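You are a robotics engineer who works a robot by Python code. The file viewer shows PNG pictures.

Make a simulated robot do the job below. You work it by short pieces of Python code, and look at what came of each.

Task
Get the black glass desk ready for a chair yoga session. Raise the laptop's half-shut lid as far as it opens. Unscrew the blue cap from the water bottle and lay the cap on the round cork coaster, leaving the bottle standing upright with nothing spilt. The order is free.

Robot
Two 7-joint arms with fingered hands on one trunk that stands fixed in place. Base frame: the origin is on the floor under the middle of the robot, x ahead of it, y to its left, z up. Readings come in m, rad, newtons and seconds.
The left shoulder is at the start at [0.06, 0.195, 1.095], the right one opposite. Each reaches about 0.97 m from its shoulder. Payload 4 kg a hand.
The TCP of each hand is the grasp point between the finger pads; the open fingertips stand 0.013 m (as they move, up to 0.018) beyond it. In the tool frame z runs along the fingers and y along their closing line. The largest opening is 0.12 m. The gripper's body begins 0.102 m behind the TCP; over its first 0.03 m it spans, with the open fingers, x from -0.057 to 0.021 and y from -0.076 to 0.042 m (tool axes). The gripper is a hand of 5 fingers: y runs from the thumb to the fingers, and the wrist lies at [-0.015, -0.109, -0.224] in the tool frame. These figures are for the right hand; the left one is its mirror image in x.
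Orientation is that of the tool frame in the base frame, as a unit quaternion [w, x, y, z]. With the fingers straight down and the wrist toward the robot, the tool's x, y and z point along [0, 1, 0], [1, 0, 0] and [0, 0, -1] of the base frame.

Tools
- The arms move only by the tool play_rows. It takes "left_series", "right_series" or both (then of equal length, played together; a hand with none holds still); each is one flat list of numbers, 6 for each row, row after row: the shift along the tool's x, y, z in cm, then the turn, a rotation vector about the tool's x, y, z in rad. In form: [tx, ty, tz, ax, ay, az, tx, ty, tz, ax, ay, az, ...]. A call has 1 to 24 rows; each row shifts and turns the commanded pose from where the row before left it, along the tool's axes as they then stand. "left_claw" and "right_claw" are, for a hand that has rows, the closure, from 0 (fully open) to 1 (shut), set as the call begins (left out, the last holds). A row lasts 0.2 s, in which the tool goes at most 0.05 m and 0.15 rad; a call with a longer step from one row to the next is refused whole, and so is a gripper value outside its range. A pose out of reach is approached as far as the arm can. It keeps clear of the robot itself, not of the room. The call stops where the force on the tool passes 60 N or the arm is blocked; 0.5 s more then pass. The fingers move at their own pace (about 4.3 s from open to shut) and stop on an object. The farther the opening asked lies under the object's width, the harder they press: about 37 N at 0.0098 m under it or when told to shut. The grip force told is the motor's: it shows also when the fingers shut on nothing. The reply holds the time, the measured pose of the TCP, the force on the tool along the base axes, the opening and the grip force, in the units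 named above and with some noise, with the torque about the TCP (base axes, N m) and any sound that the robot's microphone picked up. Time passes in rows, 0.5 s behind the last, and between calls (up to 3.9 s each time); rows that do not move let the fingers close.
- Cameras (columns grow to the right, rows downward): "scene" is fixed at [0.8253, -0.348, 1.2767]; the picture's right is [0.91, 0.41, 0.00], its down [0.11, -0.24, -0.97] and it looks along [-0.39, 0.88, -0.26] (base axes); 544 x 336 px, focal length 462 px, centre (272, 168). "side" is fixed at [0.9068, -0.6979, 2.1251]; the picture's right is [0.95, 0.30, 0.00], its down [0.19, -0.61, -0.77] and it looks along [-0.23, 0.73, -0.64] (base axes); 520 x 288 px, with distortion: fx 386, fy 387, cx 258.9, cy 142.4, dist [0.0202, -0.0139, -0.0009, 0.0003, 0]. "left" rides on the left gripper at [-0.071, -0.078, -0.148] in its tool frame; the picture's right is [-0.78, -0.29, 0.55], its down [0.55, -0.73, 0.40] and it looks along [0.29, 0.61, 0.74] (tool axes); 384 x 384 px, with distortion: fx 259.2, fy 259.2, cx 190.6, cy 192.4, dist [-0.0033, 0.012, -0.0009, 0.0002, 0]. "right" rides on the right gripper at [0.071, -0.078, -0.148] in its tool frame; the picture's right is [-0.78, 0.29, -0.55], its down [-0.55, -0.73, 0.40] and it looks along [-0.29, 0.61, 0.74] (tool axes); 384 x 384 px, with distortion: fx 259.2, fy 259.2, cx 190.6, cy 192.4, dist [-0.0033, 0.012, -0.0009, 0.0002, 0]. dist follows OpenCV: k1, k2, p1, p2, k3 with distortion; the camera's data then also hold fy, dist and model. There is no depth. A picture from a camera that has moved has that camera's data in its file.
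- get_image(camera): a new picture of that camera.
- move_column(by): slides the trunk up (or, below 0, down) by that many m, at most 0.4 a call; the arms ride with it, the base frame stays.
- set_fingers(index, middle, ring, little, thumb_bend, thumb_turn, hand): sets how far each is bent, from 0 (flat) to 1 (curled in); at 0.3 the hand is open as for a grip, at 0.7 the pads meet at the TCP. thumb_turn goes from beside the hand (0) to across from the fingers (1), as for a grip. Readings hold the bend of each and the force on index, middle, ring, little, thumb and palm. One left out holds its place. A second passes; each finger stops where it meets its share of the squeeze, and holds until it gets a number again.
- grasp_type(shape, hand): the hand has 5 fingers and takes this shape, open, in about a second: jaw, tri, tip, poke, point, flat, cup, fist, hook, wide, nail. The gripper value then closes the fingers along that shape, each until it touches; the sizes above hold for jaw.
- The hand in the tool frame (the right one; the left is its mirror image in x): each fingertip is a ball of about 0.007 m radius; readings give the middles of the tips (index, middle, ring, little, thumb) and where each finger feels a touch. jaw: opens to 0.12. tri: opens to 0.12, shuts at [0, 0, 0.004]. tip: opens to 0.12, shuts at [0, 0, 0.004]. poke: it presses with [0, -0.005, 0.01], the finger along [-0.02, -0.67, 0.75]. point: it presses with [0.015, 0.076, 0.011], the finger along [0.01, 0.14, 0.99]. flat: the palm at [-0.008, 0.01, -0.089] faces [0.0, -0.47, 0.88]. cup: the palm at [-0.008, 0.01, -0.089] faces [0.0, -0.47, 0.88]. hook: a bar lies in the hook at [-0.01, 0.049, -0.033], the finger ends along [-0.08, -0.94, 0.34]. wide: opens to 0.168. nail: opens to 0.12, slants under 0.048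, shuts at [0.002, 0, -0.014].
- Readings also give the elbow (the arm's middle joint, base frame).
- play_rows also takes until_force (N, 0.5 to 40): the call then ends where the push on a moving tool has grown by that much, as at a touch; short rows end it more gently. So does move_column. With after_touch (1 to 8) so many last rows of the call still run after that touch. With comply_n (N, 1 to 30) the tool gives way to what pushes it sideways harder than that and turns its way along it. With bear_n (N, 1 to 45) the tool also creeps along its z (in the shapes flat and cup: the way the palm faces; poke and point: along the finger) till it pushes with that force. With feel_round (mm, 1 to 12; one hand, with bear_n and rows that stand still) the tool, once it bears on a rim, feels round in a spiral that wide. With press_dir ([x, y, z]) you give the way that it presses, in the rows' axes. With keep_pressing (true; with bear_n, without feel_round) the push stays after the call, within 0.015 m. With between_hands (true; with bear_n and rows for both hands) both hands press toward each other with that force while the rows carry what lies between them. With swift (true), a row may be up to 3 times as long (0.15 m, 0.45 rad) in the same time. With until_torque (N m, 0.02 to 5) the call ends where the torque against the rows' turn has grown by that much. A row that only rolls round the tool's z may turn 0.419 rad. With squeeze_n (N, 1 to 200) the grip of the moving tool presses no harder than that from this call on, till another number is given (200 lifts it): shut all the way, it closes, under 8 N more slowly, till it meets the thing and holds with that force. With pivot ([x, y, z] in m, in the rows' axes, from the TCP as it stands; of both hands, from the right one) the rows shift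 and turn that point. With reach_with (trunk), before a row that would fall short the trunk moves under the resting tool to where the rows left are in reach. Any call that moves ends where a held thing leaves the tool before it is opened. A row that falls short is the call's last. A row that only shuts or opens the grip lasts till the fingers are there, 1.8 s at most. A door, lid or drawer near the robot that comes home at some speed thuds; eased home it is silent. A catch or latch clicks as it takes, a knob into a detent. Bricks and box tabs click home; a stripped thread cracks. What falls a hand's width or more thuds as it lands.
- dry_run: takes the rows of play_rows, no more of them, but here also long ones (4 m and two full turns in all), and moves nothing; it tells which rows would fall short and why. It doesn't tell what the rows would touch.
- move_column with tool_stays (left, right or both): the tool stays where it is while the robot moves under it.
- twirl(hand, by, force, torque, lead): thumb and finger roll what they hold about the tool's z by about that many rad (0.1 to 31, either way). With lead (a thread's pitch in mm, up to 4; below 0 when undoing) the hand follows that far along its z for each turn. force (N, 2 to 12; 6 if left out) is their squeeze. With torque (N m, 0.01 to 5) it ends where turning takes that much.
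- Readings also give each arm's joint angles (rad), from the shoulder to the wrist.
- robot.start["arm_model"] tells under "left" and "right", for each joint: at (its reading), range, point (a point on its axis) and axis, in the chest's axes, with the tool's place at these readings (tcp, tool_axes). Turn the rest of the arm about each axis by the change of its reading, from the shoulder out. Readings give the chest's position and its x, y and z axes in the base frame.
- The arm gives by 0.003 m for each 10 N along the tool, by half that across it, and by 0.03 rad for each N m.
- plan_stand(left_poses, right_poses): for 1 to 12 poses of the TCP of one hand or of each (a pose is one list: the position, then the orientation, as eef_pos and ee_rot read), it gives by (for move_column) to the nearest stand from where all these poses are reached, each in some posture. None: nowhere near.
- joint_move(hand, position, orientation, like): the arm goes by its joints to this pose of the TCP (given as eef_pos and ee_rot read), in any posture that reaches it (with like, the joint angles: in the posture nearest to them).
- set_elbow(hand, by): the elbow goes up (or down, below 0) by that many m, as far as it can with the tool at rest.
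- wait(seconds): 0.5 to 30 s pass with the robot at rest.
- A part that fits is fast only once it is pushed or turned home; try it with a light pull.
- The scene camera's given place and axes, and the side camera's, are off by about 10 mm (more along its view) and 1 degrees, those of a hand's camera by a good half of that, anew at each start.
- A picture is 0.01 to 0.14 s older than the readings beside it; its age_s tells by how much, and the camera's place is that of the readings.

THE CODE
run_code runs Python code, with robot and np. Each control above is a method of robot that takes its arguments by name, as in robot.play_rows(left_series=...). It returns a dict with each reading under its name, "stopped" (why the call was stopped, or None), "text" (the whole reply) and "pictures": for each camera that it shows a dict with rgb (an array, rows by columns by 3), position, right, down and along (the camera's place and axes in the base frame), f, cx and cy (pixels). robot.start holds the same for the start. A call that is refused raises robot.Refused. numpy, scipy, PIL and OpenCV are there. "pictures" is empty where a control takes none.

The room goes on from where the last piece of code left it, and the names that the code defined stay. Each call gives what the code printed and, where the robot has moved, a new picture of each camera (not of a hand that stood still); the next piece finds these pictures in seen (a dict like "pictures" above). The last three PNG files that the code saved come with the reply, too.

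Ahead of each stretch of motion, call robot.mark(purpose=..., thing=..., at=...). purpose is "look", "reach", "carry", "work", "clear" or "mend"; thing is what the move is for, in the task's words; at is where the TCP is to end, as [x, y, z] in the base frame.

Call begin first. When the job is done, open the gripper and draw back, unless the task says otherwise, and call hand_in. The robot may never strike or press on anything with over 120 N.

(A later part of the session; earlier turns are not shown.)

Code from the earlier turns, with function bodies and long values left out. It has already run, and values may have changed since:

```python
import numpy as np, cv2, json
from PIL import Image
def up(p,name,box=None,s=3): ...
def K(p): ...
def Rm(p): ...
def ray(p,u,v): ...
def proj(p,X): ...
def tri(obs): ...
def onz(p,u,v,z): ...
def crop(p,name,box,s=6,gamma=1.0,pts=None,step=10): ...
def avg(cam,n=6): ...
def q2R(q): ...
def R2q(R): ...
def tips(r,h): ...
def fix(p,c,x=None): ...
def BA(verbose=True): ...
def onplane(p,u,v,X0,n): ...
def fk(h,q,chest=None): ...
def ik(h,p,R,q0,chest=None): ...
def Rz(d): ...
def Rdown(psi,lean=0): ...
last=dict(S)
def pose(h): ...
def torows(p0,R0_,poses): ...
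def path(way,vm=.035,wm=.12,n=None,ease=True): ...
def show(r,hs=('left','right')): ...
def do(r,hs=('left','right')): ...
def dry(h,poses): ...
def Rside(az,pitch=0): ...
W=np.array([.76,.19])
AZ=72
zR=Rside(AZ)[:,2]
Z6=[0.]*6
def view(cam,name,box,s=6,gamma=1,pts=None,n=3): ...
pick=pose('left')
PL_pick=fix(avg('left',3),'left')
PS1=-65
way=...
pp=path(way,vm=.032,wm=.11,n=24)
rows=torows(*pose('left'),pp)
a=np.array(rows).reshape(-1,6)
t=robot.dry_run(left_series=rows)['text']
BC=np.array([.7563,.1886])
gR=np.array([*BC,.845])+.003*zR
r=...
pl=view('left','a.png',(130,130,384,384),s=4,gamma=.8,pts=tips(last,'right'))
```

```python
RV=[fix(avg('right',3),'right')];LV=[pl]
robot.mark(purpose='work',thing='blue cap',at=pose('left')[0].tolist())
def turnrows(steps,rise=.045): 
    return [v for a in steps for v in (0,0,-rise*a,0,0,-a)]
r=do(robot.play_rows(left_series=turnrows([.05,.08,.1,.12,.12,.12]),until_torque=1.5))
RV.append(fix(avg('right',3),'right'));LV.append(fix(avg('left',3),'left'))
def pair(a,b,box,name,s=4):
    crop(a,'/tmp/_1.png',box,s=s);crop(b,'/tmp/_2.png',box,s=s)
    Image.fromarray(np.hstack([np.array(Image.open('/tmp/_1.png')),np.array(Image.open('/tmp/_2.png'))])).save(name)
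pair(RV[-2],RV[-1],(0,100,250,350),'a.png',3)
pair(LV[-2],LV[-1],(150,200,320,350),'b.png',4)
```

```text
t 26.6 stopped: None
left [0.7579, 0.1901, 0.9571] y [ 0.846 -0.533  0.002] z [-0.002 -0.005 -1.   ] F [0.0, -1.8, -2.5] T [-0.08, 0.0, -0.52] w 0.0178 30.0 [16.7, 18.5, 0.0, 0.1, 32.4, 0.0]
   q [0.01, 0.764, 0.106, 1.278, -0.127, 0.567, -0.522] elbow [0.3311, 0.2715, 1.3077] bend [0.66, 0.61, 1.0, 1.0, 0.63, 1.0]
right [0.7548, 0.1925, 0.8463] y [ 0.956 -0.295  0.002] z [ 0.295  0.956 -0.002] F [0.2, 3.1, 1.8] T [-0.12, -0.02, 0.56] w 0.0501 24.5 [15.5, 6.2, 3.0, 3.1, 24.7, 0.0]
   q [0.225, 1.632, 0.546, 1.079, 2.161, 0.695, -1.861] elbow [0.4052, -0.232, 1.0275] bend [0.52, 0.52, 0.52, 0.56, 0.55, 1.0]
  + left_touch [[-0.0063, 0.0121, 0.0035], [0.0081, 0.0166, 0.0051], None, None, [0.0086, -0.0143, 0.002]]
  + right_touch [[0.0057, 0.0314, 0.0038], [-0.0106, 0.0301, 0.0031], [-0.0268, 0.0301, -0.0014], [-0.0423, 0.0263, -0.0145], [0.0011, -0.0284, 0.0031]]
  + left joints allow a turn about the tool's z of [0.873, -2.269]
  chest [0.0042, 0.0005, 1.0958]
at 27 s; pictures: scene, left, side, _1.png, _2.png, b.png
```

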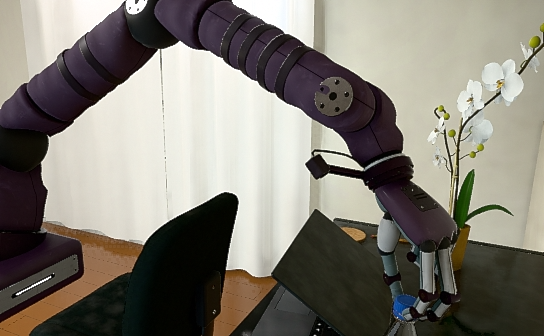

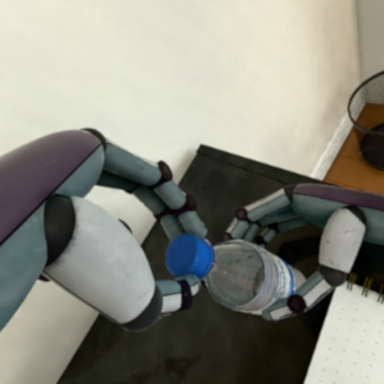

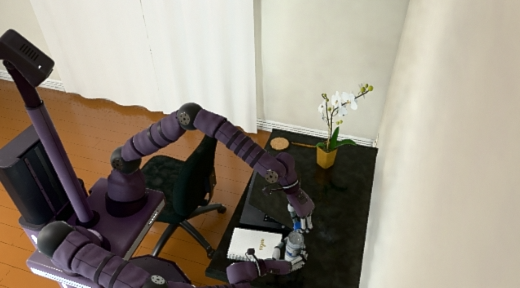

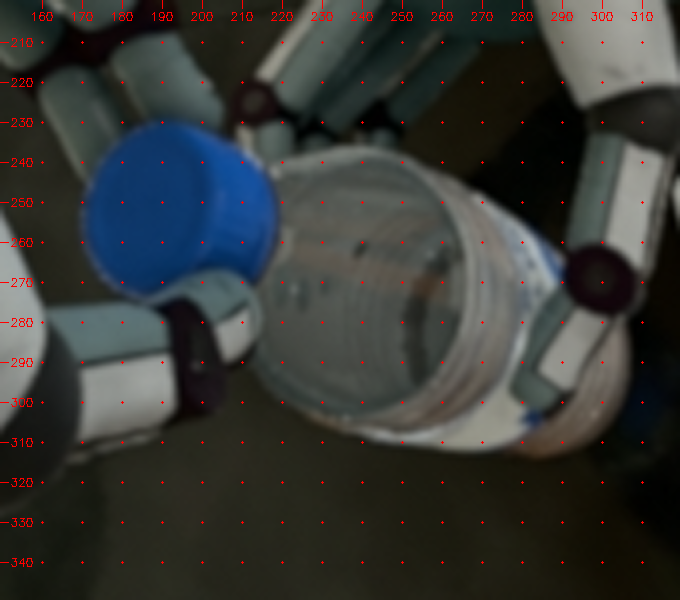

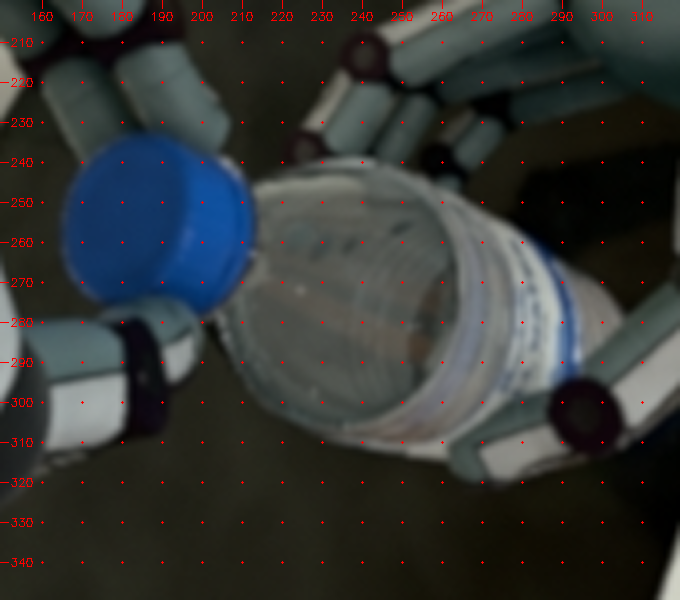

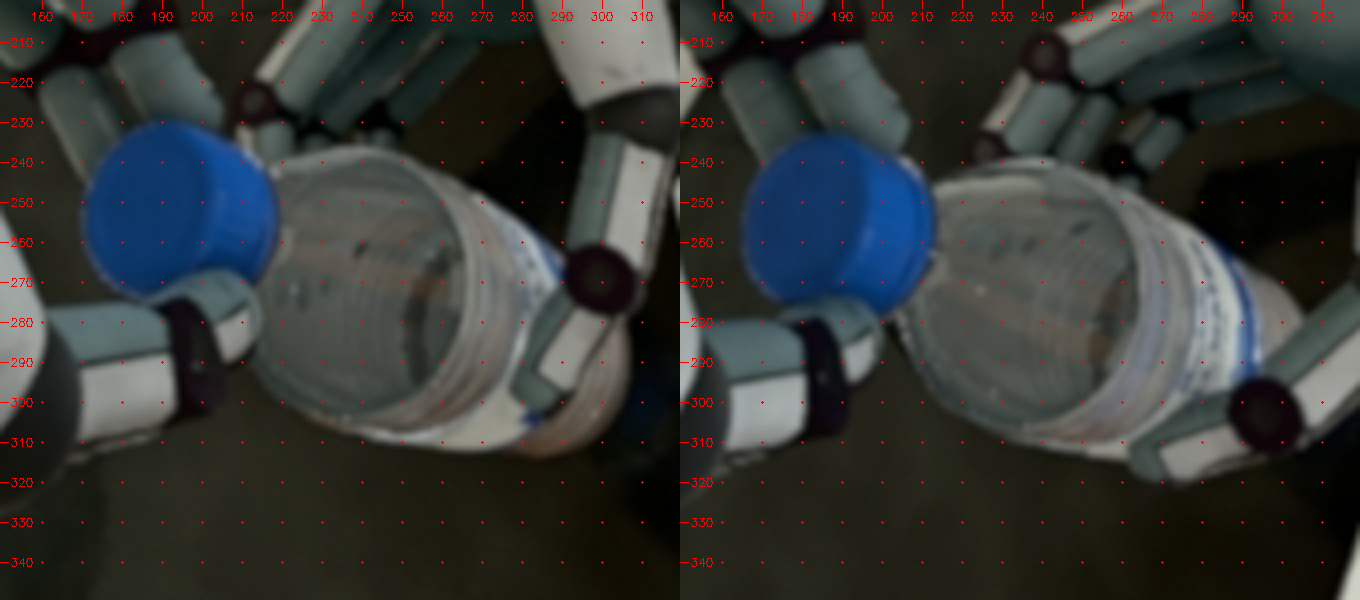

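```python
import io
def croparr(p,box,s,gamma=1,pts=None):
    b=io.BytesIO();b.name='x.bmp';crop(p,b,box,s=s,gamma=gamma,pts=pts);b.seek(0);return np.array(Image.open(b))
def pair(a,b,box,name,s=4,gamma=1): Image.fromarray(np.hstack([croparr(a,box,s,gamma),croparr(b,box,s,gamma)])).save(name)
pair(RV[-2],RV[-1],(0,100,250,350),'a.png',3)
pair(RV[-2],RV[-1],(0,120,80,210),'b.png',9)
print(last['left_fingertips'])
```

```text
[[-0.0086, 0.0149, 0.0036], [0.0081, 0.0217, 0.0052], [0.024, -0.0068, -0.0791], [0.0383, -0.0058, -0.0843], [0.0109, -0.018, 0.0015]]
at 27 s; pictures: a.png, b.png
```

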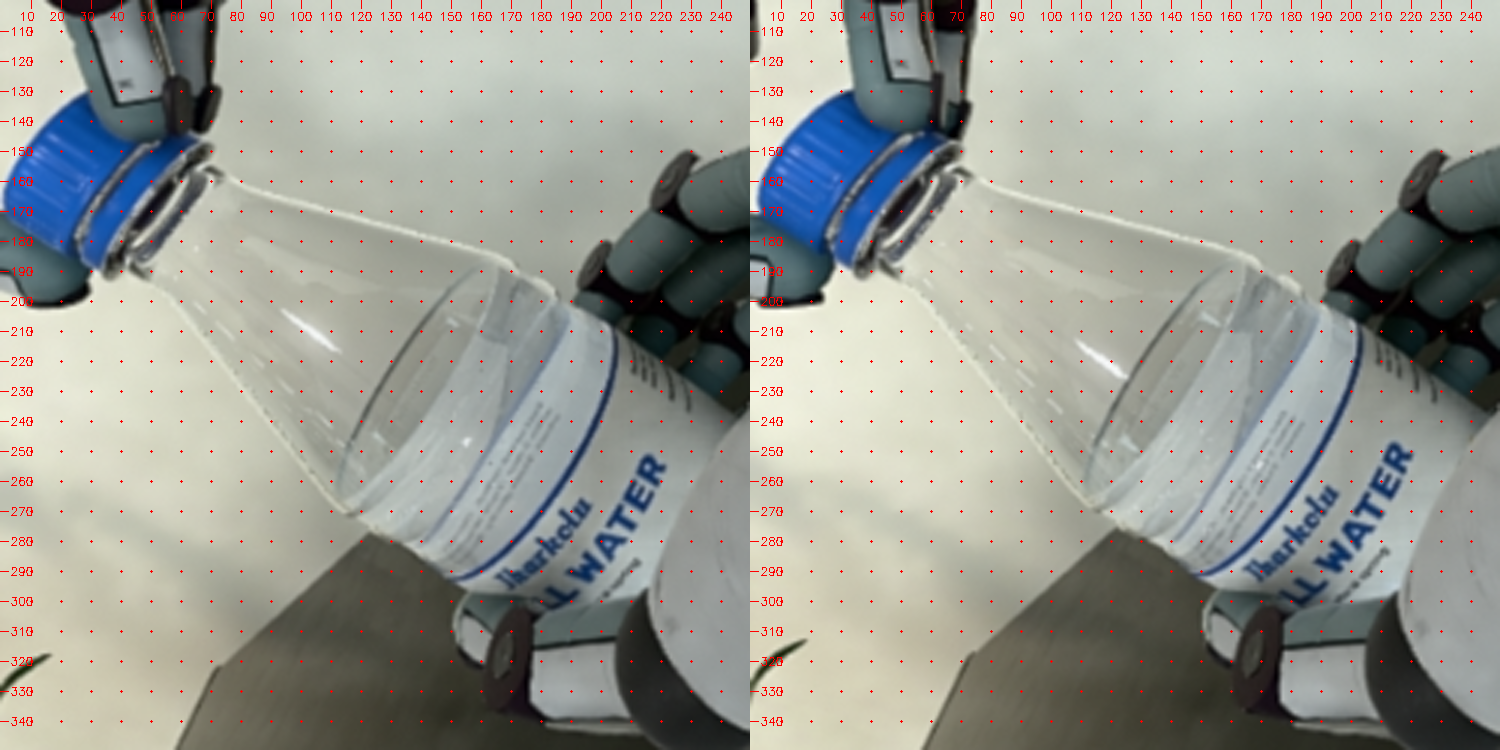

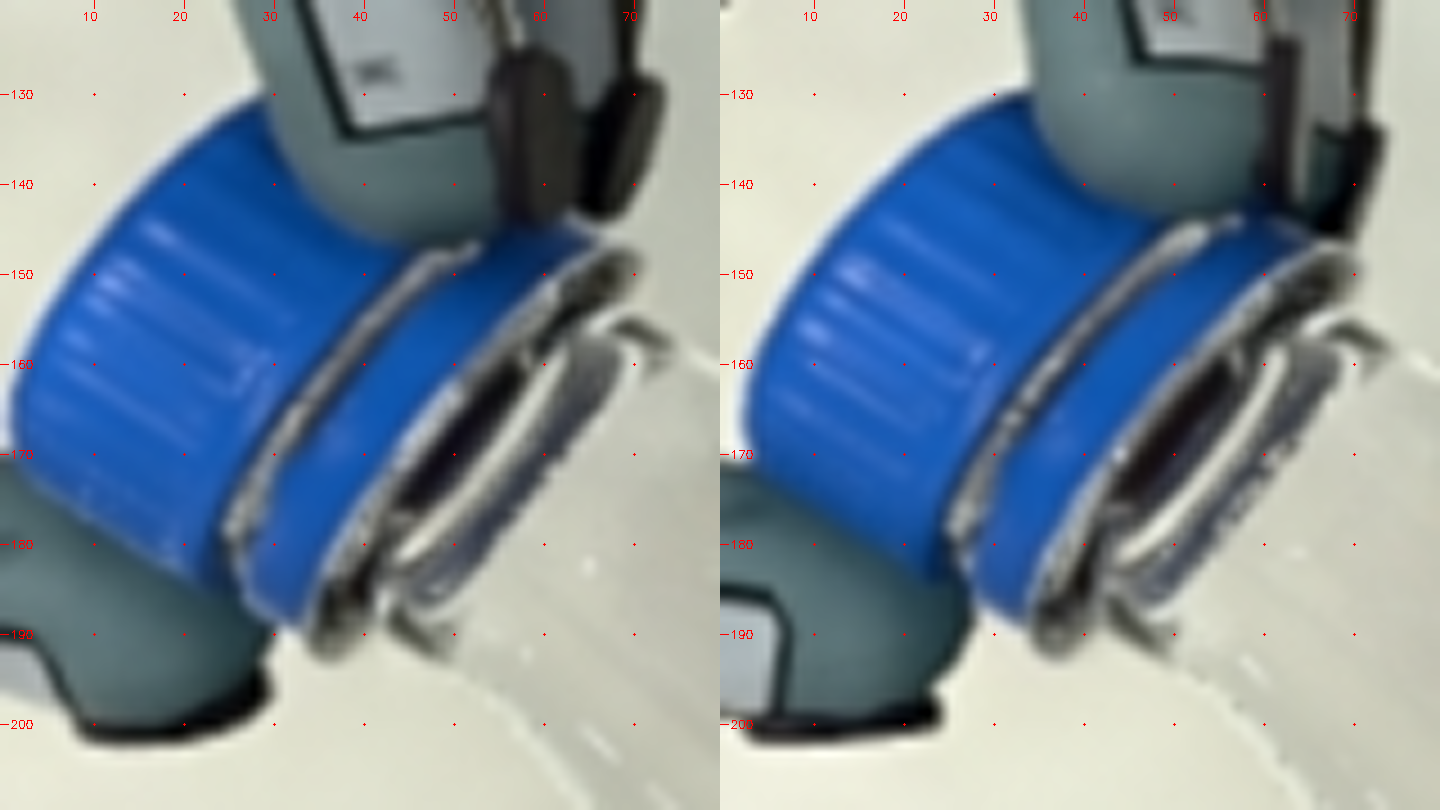

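```python
r=do(robot.play_rows(left_series=turnrows([0,0,.04,.08,.1,.1,.1]),left_claw=1,squeeze_n=45,until_torque=1.0))
print(last['left_fingertips'])
RV.append(fix(avg('right',3),'right'));LV.append(fix(avg('left',3),'left'))
pair(RV[-2],RV[-1],(0,100,250,350),'a.png',3)
pair(RV[-2],RV[-1],(0,120,80,210),'b.png',9)
pair(LV[-2],LV[-1],(150,200,320,350),'c.png',4)
```

```text
t 28.9 stopped: stopped in row 7 (left hand): the held thing left the tool; the commanded pose is now the measured one
left [0.7621, 0.1876, 0.961] y [ 0.974 -0.225  0.01 ] z [ 0.01  0.   -1.  ] F [3.0, -1.7, -0.2] T [0.01, -0.01, -0.03] w 0.0 2.9 [0.0, 3.5, 0.0, 0.0, 0.0, 0.0]
   q [-0.262, 0.761, -0.243, 1.386, -0.161, 0.391, -0.079] elbow [0.3227, 0.2184, 1.3315] bend [0.72, 0.72, 1.0, 1.0, 0.77, 0.96]
right [0.7511, 0.1934, 0.8471] y [ 0.954 -0.299  0.032] z [ 0.3    0.954 -0.002] F [-1.7, 1.7, 1.2] T [-0.14, -0.41, 0.0] w 0.0498 25.2 [11.1, 5.2, 3.1, 2.9, 24.6, 0.1]
   q [0.227, 1.635, 0.546, 1.093, 2.175, 0.723, -1.904] elbow [0.4031, -0.2321, 1.0258] bend [0.53, 0.53, 0.52, 0.55, 0.54, 1.0]
  + left_touch [None, [0.0081, -0.0054, 0.0014], None, None, None]
  + right_touch [[0.0057, 0.0273, 0.004], [-0.011, 0.0295, 0.0026], [-0.0266, 0.0293, -0.0008], [-0.0431, 0.0287, -0.0139], [-0.0016, -0.0293, 0.0029]]
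  + left joints allow a turn about the tool's z of [1.222, -1.92]
  + stopped in row 7 (left hand) the held thing left the tool; the commanded pose is now the measured one
  chest [0.0042, 0.0002, 1.0957]
[[-0.0048, -0.0001, 0.0034], [0.0084, 0.0003, 0.0018], [0.0249, -0.0059, -0.082], [0.0389, -0.0051, -0.0873], [-0.0152, 0.0102, -0.0046]]
at 29 s; pictures: scene, right, left, side, a.png, b.png, c.png
```

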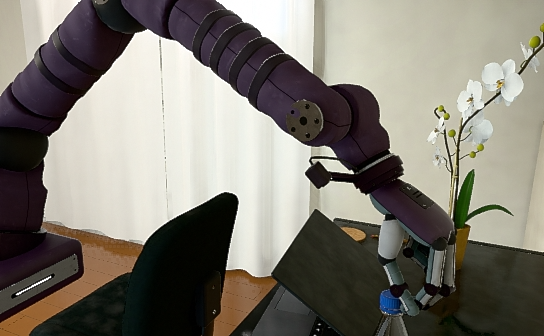

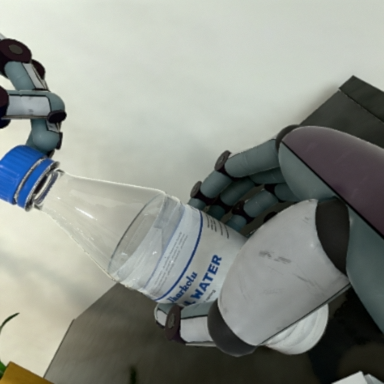

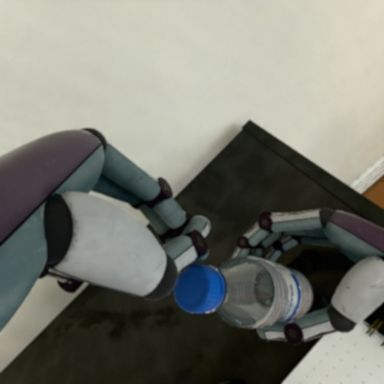

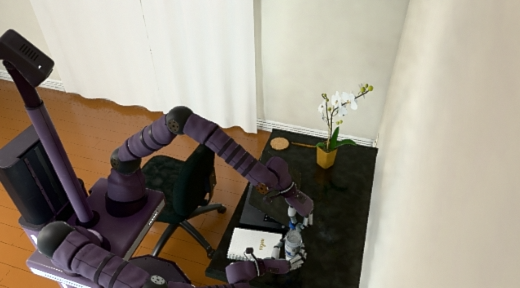

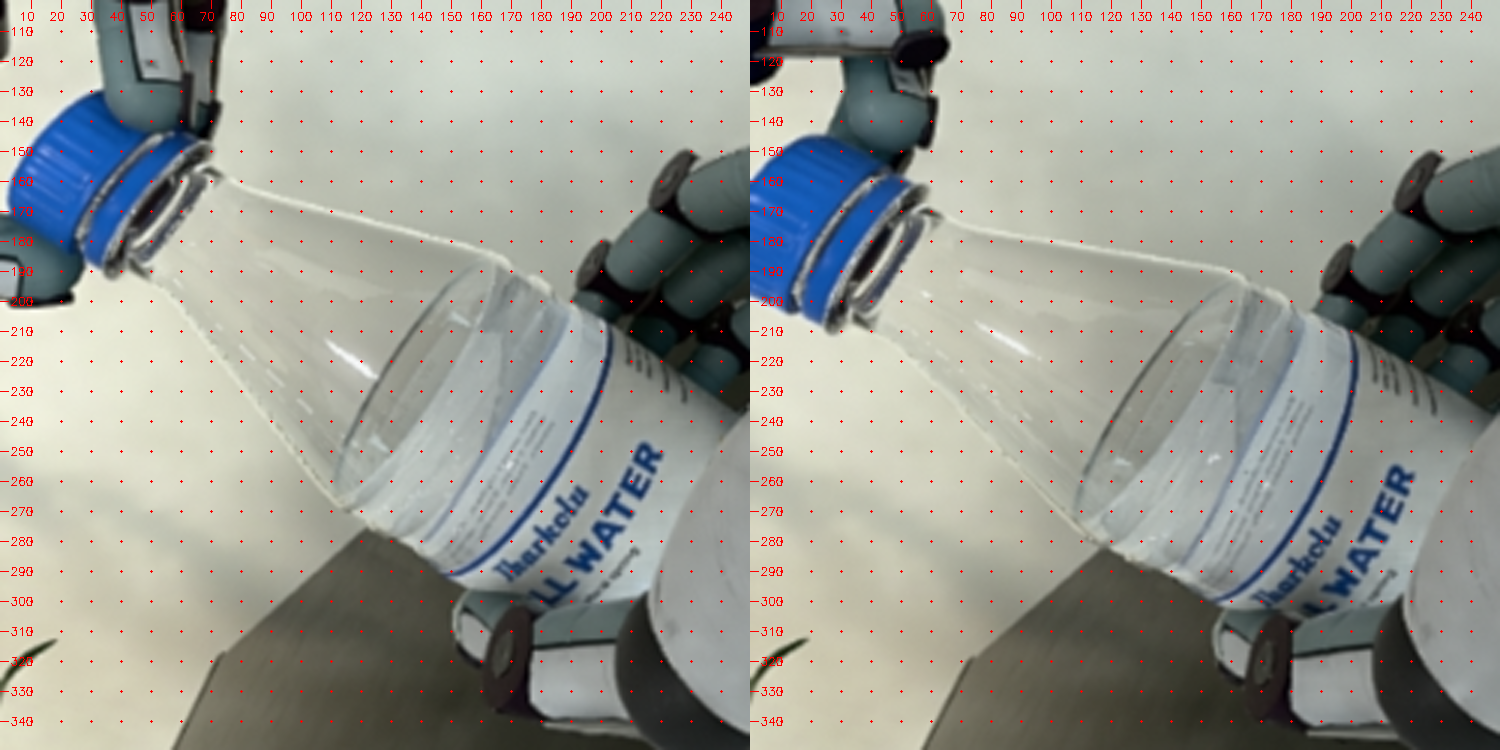

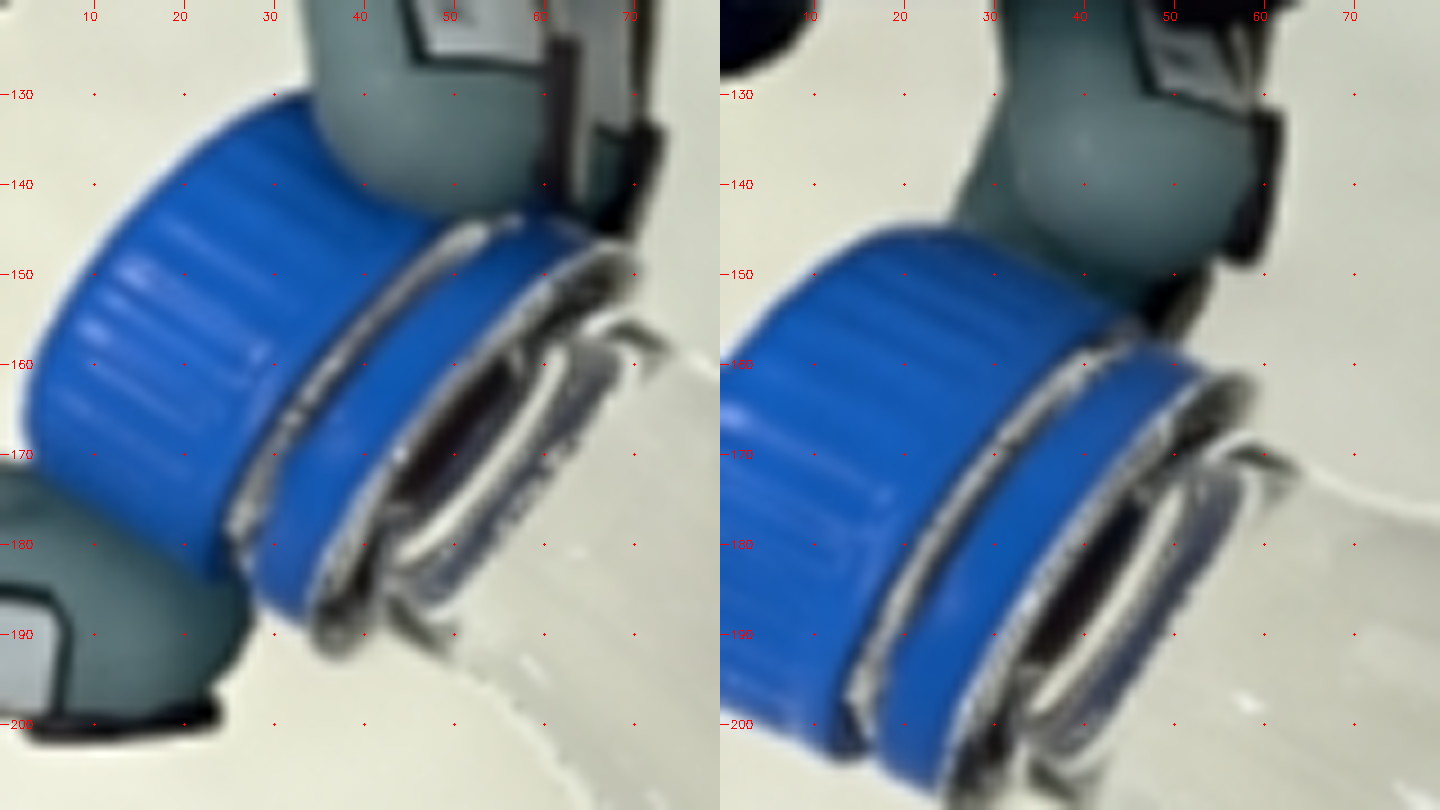

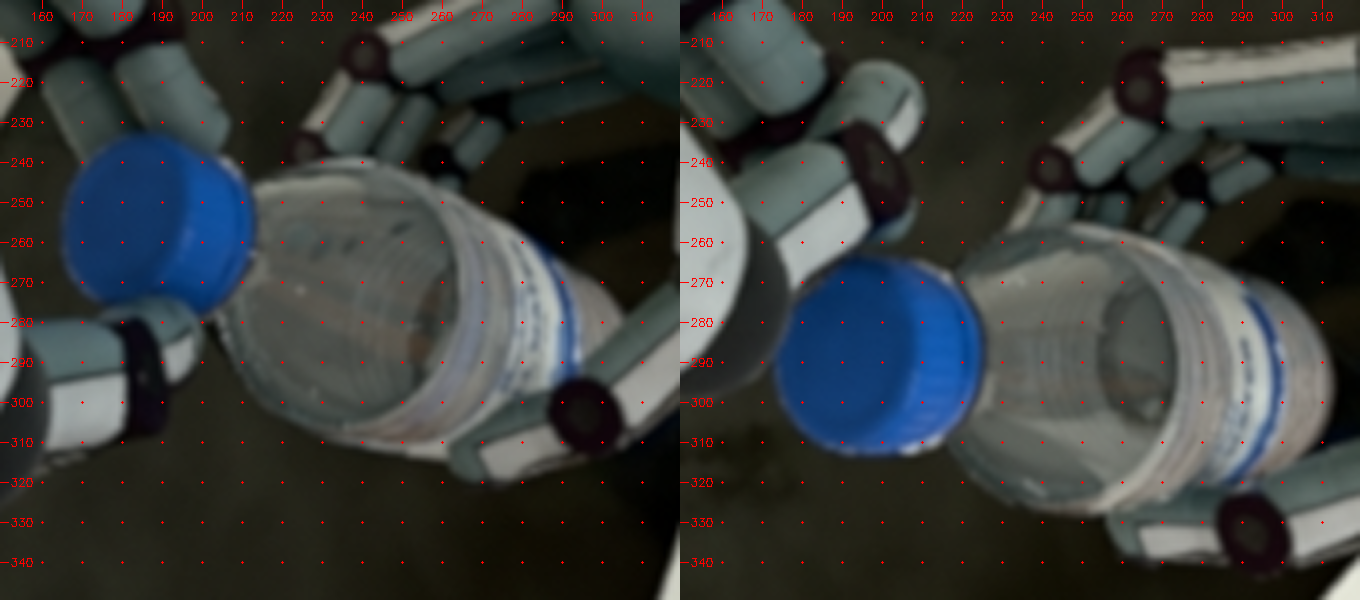

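```python
p,R=pose('left')
tg=p+np.array([0,0,.026])+.006*R[:,1]
robot.mark(purpose='mend',thing='blue cap',at=tg.tolist())
r=do(robot.play_rows(left_series=torows(p,R,[(p+.004*R[:,1]+[0,0,.001],R),(p+.008*R[:,1]+[0,0,.004],R),(p+.010*R[:,1]+[0,0,.010],R),(p+.009*R[:,1]+[0,0,.019],R),(tg,R)])))
print(last['left_fingertips'])
RV.append(fix(avg('right',3),'right'));LV.append(fix(avg('left',3),'left'))
pair(RV[0],RV[-1],(0,100,340,384),'a.png',2)
pair(RV[0],RV[-1],(0,120,80,220),'b.png',9)
pair(LV[-2],LV[-1],(150,200,340,370),'c.png',4)
```

```text
t 31.4 stopped: None
left [0.7667, 0.1873, 0.9844] y [ 0.974 -0.226  0.007] z [ 0.008  0.003 -1.   ] F [-1.0, -0.2, -0.1] T [0.0, 0.03, 0.02] w 0.0 3.2 [0.0, 0.1, 0.0, 0.1, 0.1, 0.1]
   q [-0.267, 0.744, -0.234, 1.344, -0.169, 0.456, -0.073] elbow [0.3156, 0.2179, 1.3353] bend [0.7, 0.71, 0.98, 0.99, 0.71, 1.0]
right [0.7516, 0.1929, 0.8466] y [ 0.954 -0.301  0.014] z [0.301 0.954 0.   ] F [0.1, -0.8, -4.5] T [0.01, -0.03, 0.0] w 0.0489 25.0 [13.8, 5.2, 3.5, 2.4, 25.8, 0.1]
   q [0.229, 1.635, 0.548, 1.094, 2.18, 0.717, -1.899] elbow [0.4031, -0.2321, 1.0258] bend [0.52, 0.52, 0.52, 0.56, 0.56, 1.0]
  + right_touch [[0.0063, 0.0309, 0.004], [-0.0114, 0.0296, 0.0025], [-0.028, 0.0299, -0.0019], [-0.0423, 0.0272, -0.0133], [0.0011, -0.0279, 0.0034]]
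  + left joints allow a turn about the tool's z of [1.047, -1.745]
  chest [0.0044, 0.0003, 1.0957]
[[-0.0079, 0.0036, 0.007], [0.0092, 0.0017, 0.0042], [0.024, -0.0095, -0.0724], [0.0368, -0.0103, -0.078], [-0.0011, -0.0059, 0.0034]]
at 31 s; pictures: scene, left, side, a.png, b.png, c.png
```

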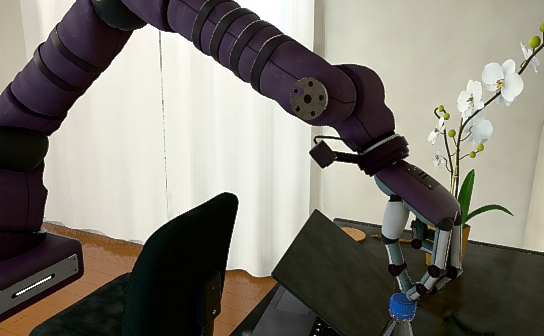

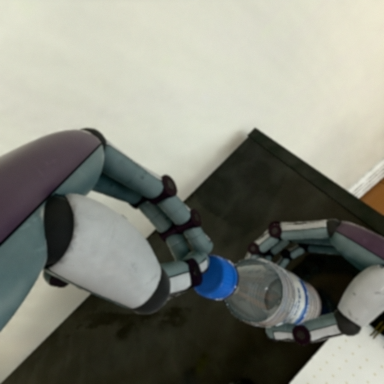

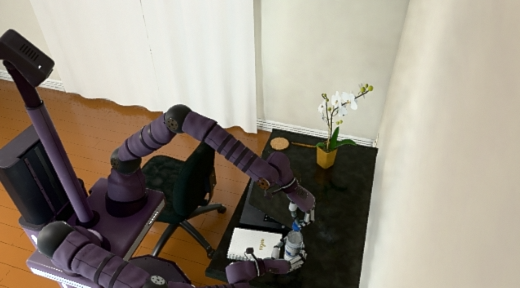

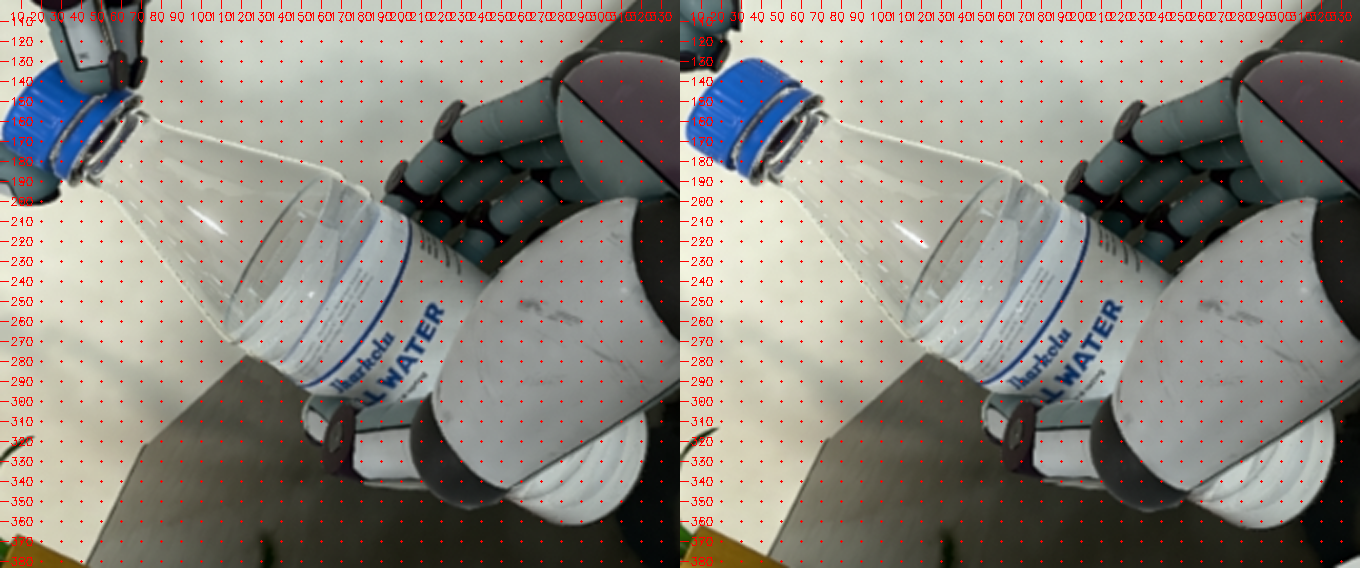

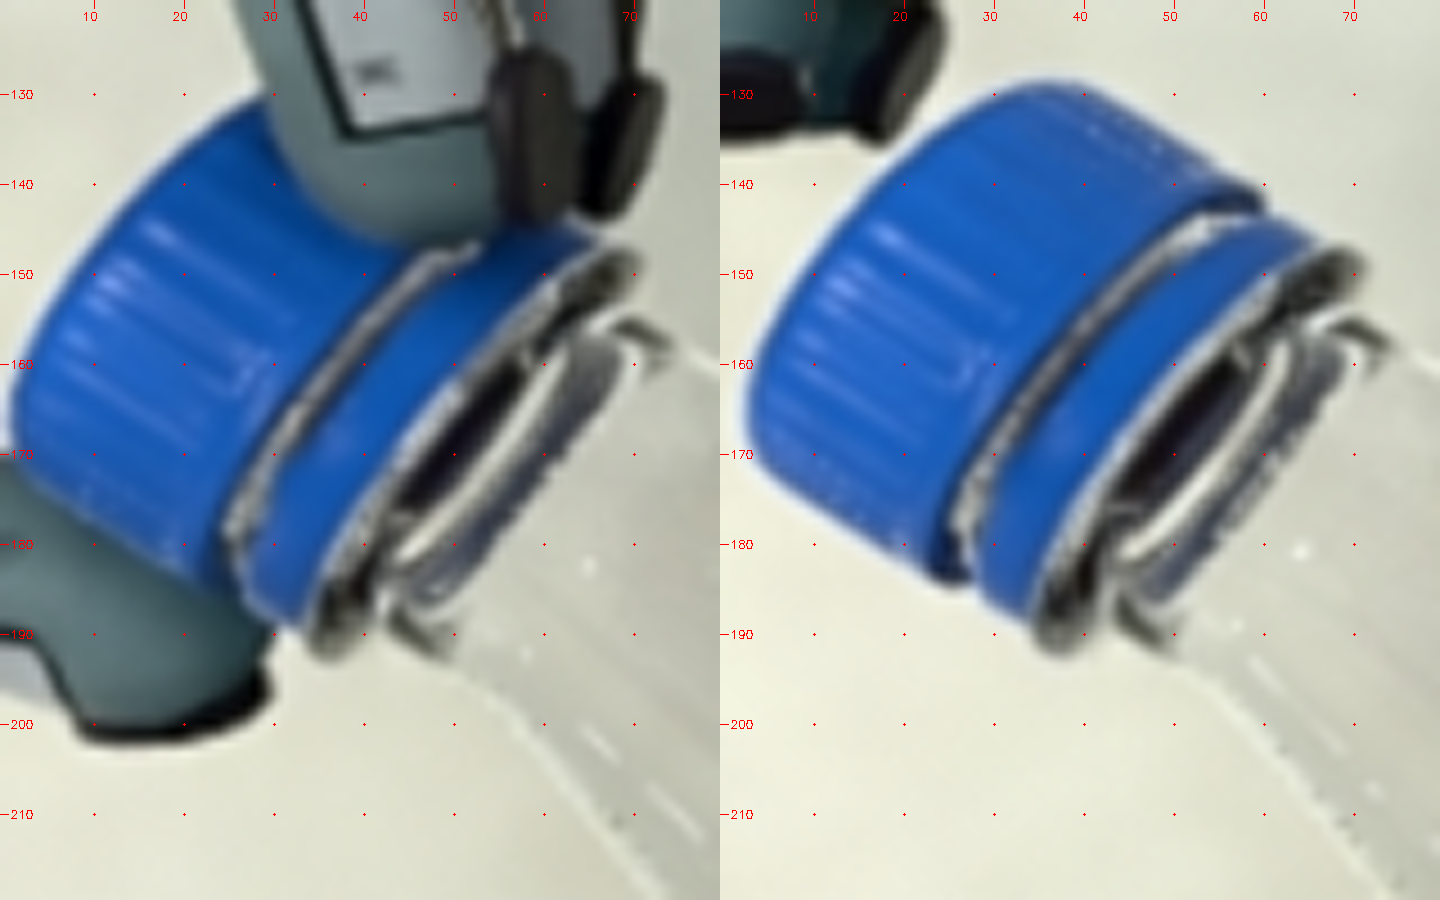

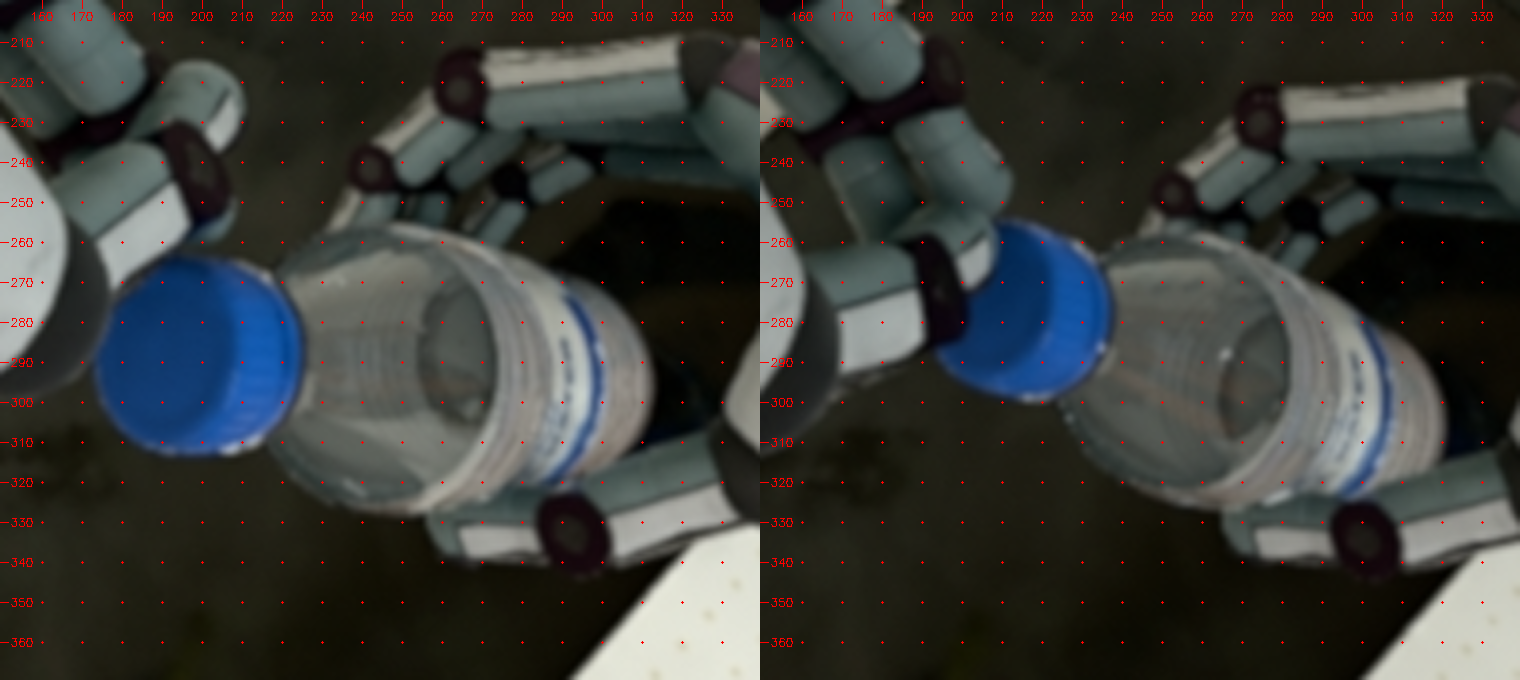

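```python
from scipy.ndimage import map_coordinates
def prof(p,a=(4,143),b=(62,177),w=6):
    a=np.array(a,float);b=np.array(b,float);d=(b-a)/np.linalg.norm(b-a);nn=np.array([-d[1],d[0]])
    s=np.arange(0,np.linalg.norm(b-a),.1)
    out=np.mean([[map_coordinates(p['rgb'][...,c],[(a+o*nn)[1]+s*d[1],(a+o*nn)[0]+s*d[0]],order=3) for c in range(3)] for o in np.linspace(-w/2,w/2,7)],0)
    g=out[2]-out[0];th=45;i=np.where((g[:-1]-th)*(g[1:]-th)<0)[0];return np.round(s[i],1)
for p in RV: print(prof(p))
def bluec(p,box):
    x0,y0,x1,y1=box;a=p['rgb'][y0:y1,x0:x1];m=(a[...,2]-a[...,0]>45)
    n,l,st,c=cv2.connectedComponentsWithStats(m.astype(np.uint8));k=1+np.argmax(st[1:,4]);return c[k]+[x0,y0],st[k]
ps=view('scene','a.png',(370,270,440,336),s=12)
psd=view('side','b.png',(265,205,325,280),s=12,gamma=.7)
print(bluec(ps,(370,270,440,336)),bluec(RV[-1],(0,110,80,220)))
```

```text
[ 6.6 35.6 38.5 48.2]
[ 7.5 35.3 38.1 47.7]
[ 9.6 36.9 40.2 49.2]
[ 7.4 35.5 38.2 47.7]
(array([400.9135, 306.3099]), array([ 19,  23,  26,  26, 497], dtype=int32)) (array([ 25.5984, 153.0507]), array([   3,   19,   54,   54, 1479], dtype=int32))
at 31 s; pictures: a.png, b.png
```

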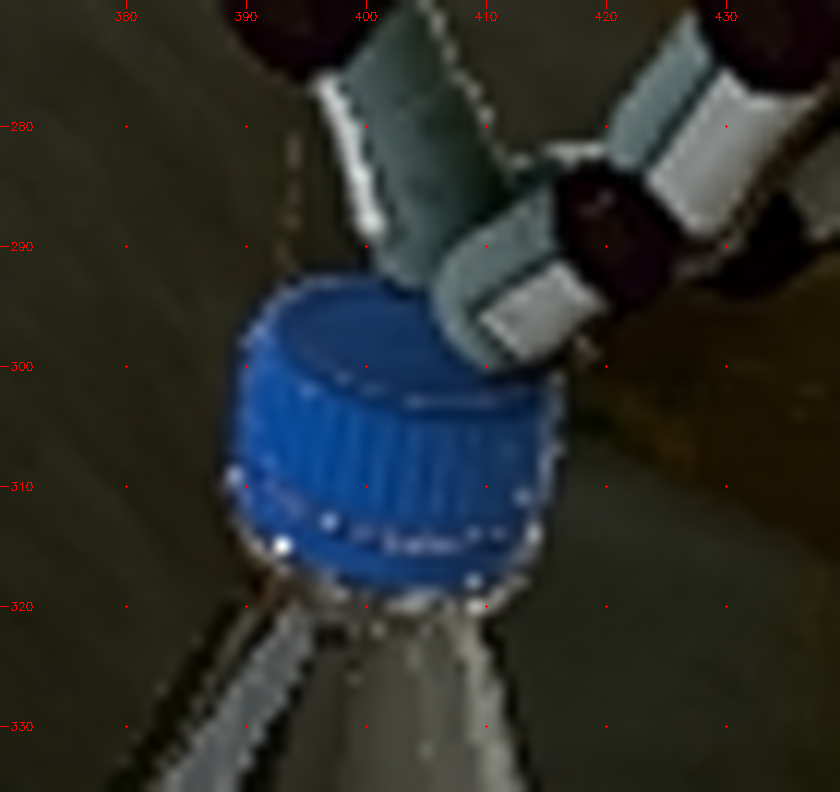

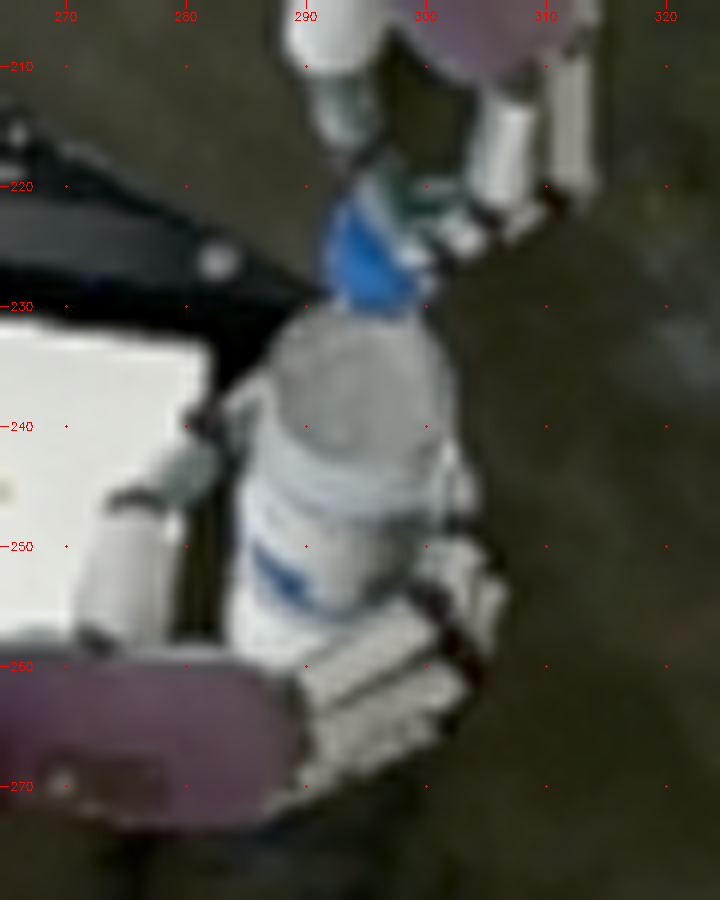

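```python
print(tri([(ps,402.3,306),(LV[-1],215.5,277)]))
print(tri([(ps,402.3,306),(LV[-1],215.5,277),(RV[-1],35.5,158)]))
print('check at pick',proj(PL_pick,pick[0]+pick[1]@np.array([0,.0004,.0034])))
def cyl(c,r,zs): return [[c[0]+r*np.cos(a),c[1]+r*np.sin(a),z] for a in np.arange(0,6.28,.3) for z in zs]
C=tri([(ps,402.3,306),(LV[-1],215.5,277)])[0]
pts=cyl(C,.015,[C[2]+.0095,C[2]-.0045])
Image.fromarray(np.hstack([croparr(RV[-1],(0,115,80,205),7,pts=proj(RV[-1],pts)),croparr(LV[-1],(175,230,255,320),7,pts=proj(LV[-1],pts)),croparr(ps,(370,246,440,336),7,pts=proj(ps,pts+list(tips(last,'left'))))])).save('a.png')
```

```text
(array([0.7557, 0.1934, 0.9534]), [array([-1.5,  0.7]), array([-2.4, -1.2])])
(array([0.7565, 0.1939, 0.9517]), [array([-0.9,  1.9]), array([-2.3, -1.3]), array([-3.3,  0.3])])
check at pick [[194.1991 254.3987]]
at 31 s; pictures: a.png
```

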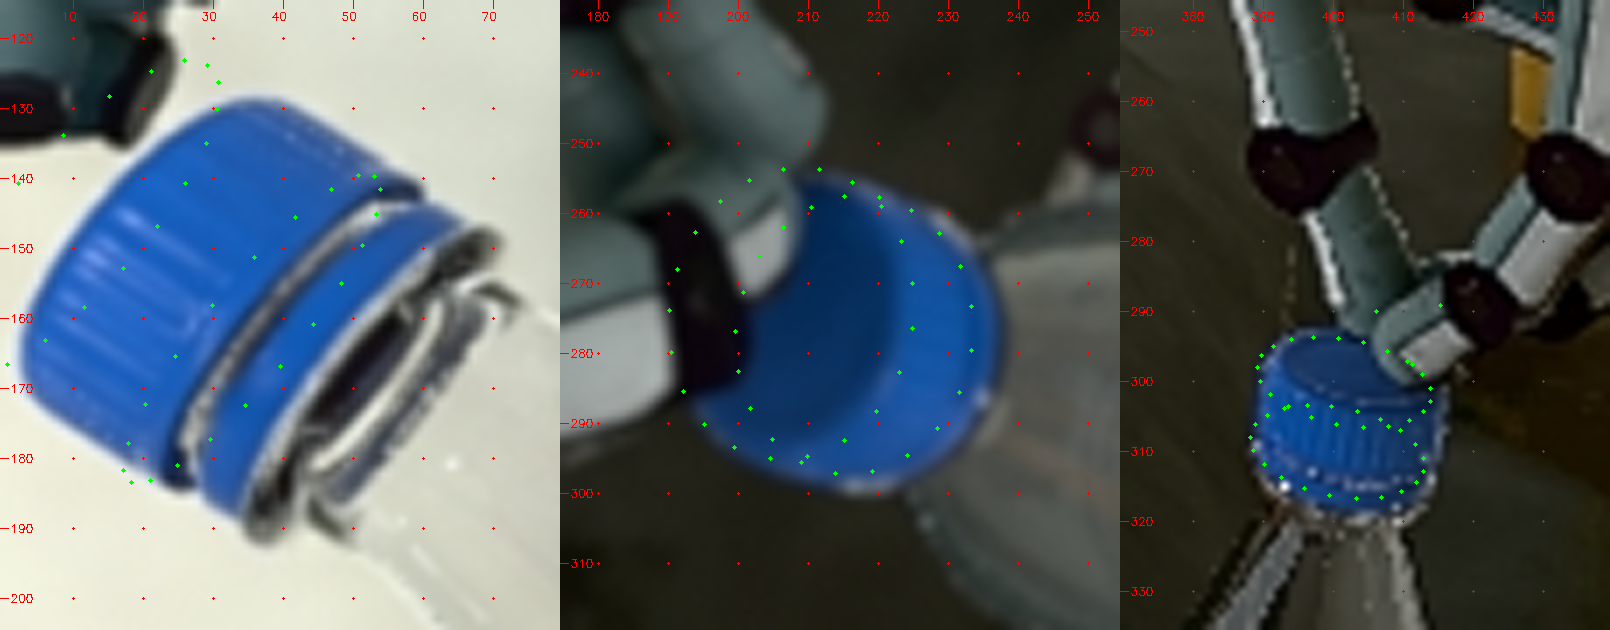

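```python
C=onz(LV[-1],214.2,278.4,.9535);print(C)
C=np.array([.5*(C[0]+.757),.5*(C[1]+.1935),.9535])
cJ=np.array([.009,.0003,0])
PS=-62
g=np.array([C[0],C[1],.9585])-Rdown(PS)@cJ
robot.mark(purpose='mend',thing='blue cap',at=g.tolist())
r=do(robot.grasp_type(shape='jaw',hand='left'),['left'])
way=[pose('left'),(g+[0,0,.016],Rdown(PS+3)),(g,Rdown(PS))]
pp=path(way[:2],n=8)+[(g+[0,0,dz],Rdown(PS)) for dz in (.009,.003,0)]
r=do(robot.play_rows(left_series=torows(*pose('left'),pp),left_claw=.6,squeeze_n=30))
print(g,last['left_fingertips'])
LV.append(view('left','a.png',(140,190,300,330),s=6,pts=tips(last,'left')))
RV.append(view('right','b.png',(0,90,120,220),s=6))
def capT(p,zt=None,box=(150,215,240,300)):
    x0,y0,x1,y1=box;a=p['rgb'][y0:y1,x0:x1];m=(a[...,2]-a[...,0]>45)
    n,l,st,c=cv2.connectedComponentsWithStats(m.astype(np.uint8));k=1+np.argmax(st[1:,4])
    h=cv2.convexHull(np.argwhere(l==k)[:,::-1].astype(np.int32));M=cv2.moments(h);uv=np.array([M['m10']/M['m00']+x0,M['m01']/M['m00']+y0])
    return uv
print(capT(PL_pick),capT(LV[-1]))
bias=capT(PL_pick)-proj(PL_pick,pick[0]+pick[1]@np.array([-.0003,.0004,.0034]))[0]
X=onz(LV[-1],*(capT(LV[-1])-bias),.9535);print(X,pose('left')[1].T@(X-pose('left')[0]))
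```

```text
[0.7535 0.1937 0.9535]
t 32.3 stopped: None
left [0.7667, 0.1873, 0.9842] y [ 0.974 -0.226  0.007] z [ 0.008  0.003 -1.   ] F [0.0, 0.2, -0.6] T [-0.05, 0.0, -0.02] w 0.1117 0.1 [0.1, 0.0, 0.0, 0.0, 0.0, 0.0]
   q [-0.267, 0.744, -0.234, 1.342, -0.169, 0.456, -0.073] elbow [0.3171, 0.2196, 1.3346] bend [0.31, 0.33, 0.33, 0.38, 0.33, 0.97]
  + right_touch [[0.0061, 0.0302, 0.0041], [-0.0112, 0.0289, 0.0024], [-0.0273, 0.03, -0.0022], [-0.0419, 0.0268, -0.0135], [0.0006, -0.0276, 0.0028]]
  chest [0.0044, 0.0003, 1.0957]
t 35.2 stopped: None
left [0.7472, 0.1918, 0.9574] y [ 0.473 -0.881  0.002] z [ 0.002 -0.001 -1.   ] F [-0.9, -0.1, -0.4] T [-0.01, 0.0, -0.02] w 0.0484 0.1 [0.0, 0.0, 0.0, 0.0, 0.1, 0.1]
   q [0.199, 0.881, 0.407, 1.033, -0.108, 0.962, -1.065] elbow [0.3512, 0.3027, 1.2654] bend [0.54, 0.54, 0.54, 0.54, 0.55, 1.0]
right [0.7515, 0.1931, 0.8466] y [ 0.954 -0.301  0.014] z [0.301 0.954 0.   ] F [-0.6, -0.2, -3.1] T [0.0, 0.01, 0.0] w 0.0486 25.1 [13.5, 5.5, 3.6, 3.2, 27.1, 0.0]
   q [0.229, 1.635, 0.548, 1.096, 2.18, 0.717, -1.899] elbow [0.4031, -0.2321, 1.0258] bend [0.52, 0.52, 0.52, 0.56, 0.56, 1.0]
  + right_touch [[0.006, 0.0296, 0.0047], [-0.011, 0.0288, 0.0028], [-0.0277, 0.0299, -0.0021], [-0.0428, 0.0274, -0.0152], [-0.0017, -0.0284, 0.0029]]
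  + left joints allow a turn about the tool's z of [0.524, -2.793]
  chest [0.0045, 0.0006, 1.0957]
[0.7472 0.1897 0.9585] [[-0.0058, 0.0306, 0.0046], [0.0109, 0.0309, 0.0035], [0.027, 0.0318, -0.0007], [0.0422, 0.034, -0.0157], [0.0001, -0.0317, 0.0042]]
[194.748  252.6625] [185.8239 259.742 ]
[0.7536 0.1957 0.9535] [ 0.0074 -0.0004  0.0039]
at 35 s; pictures: scene, left, side, a.png, b.png
```

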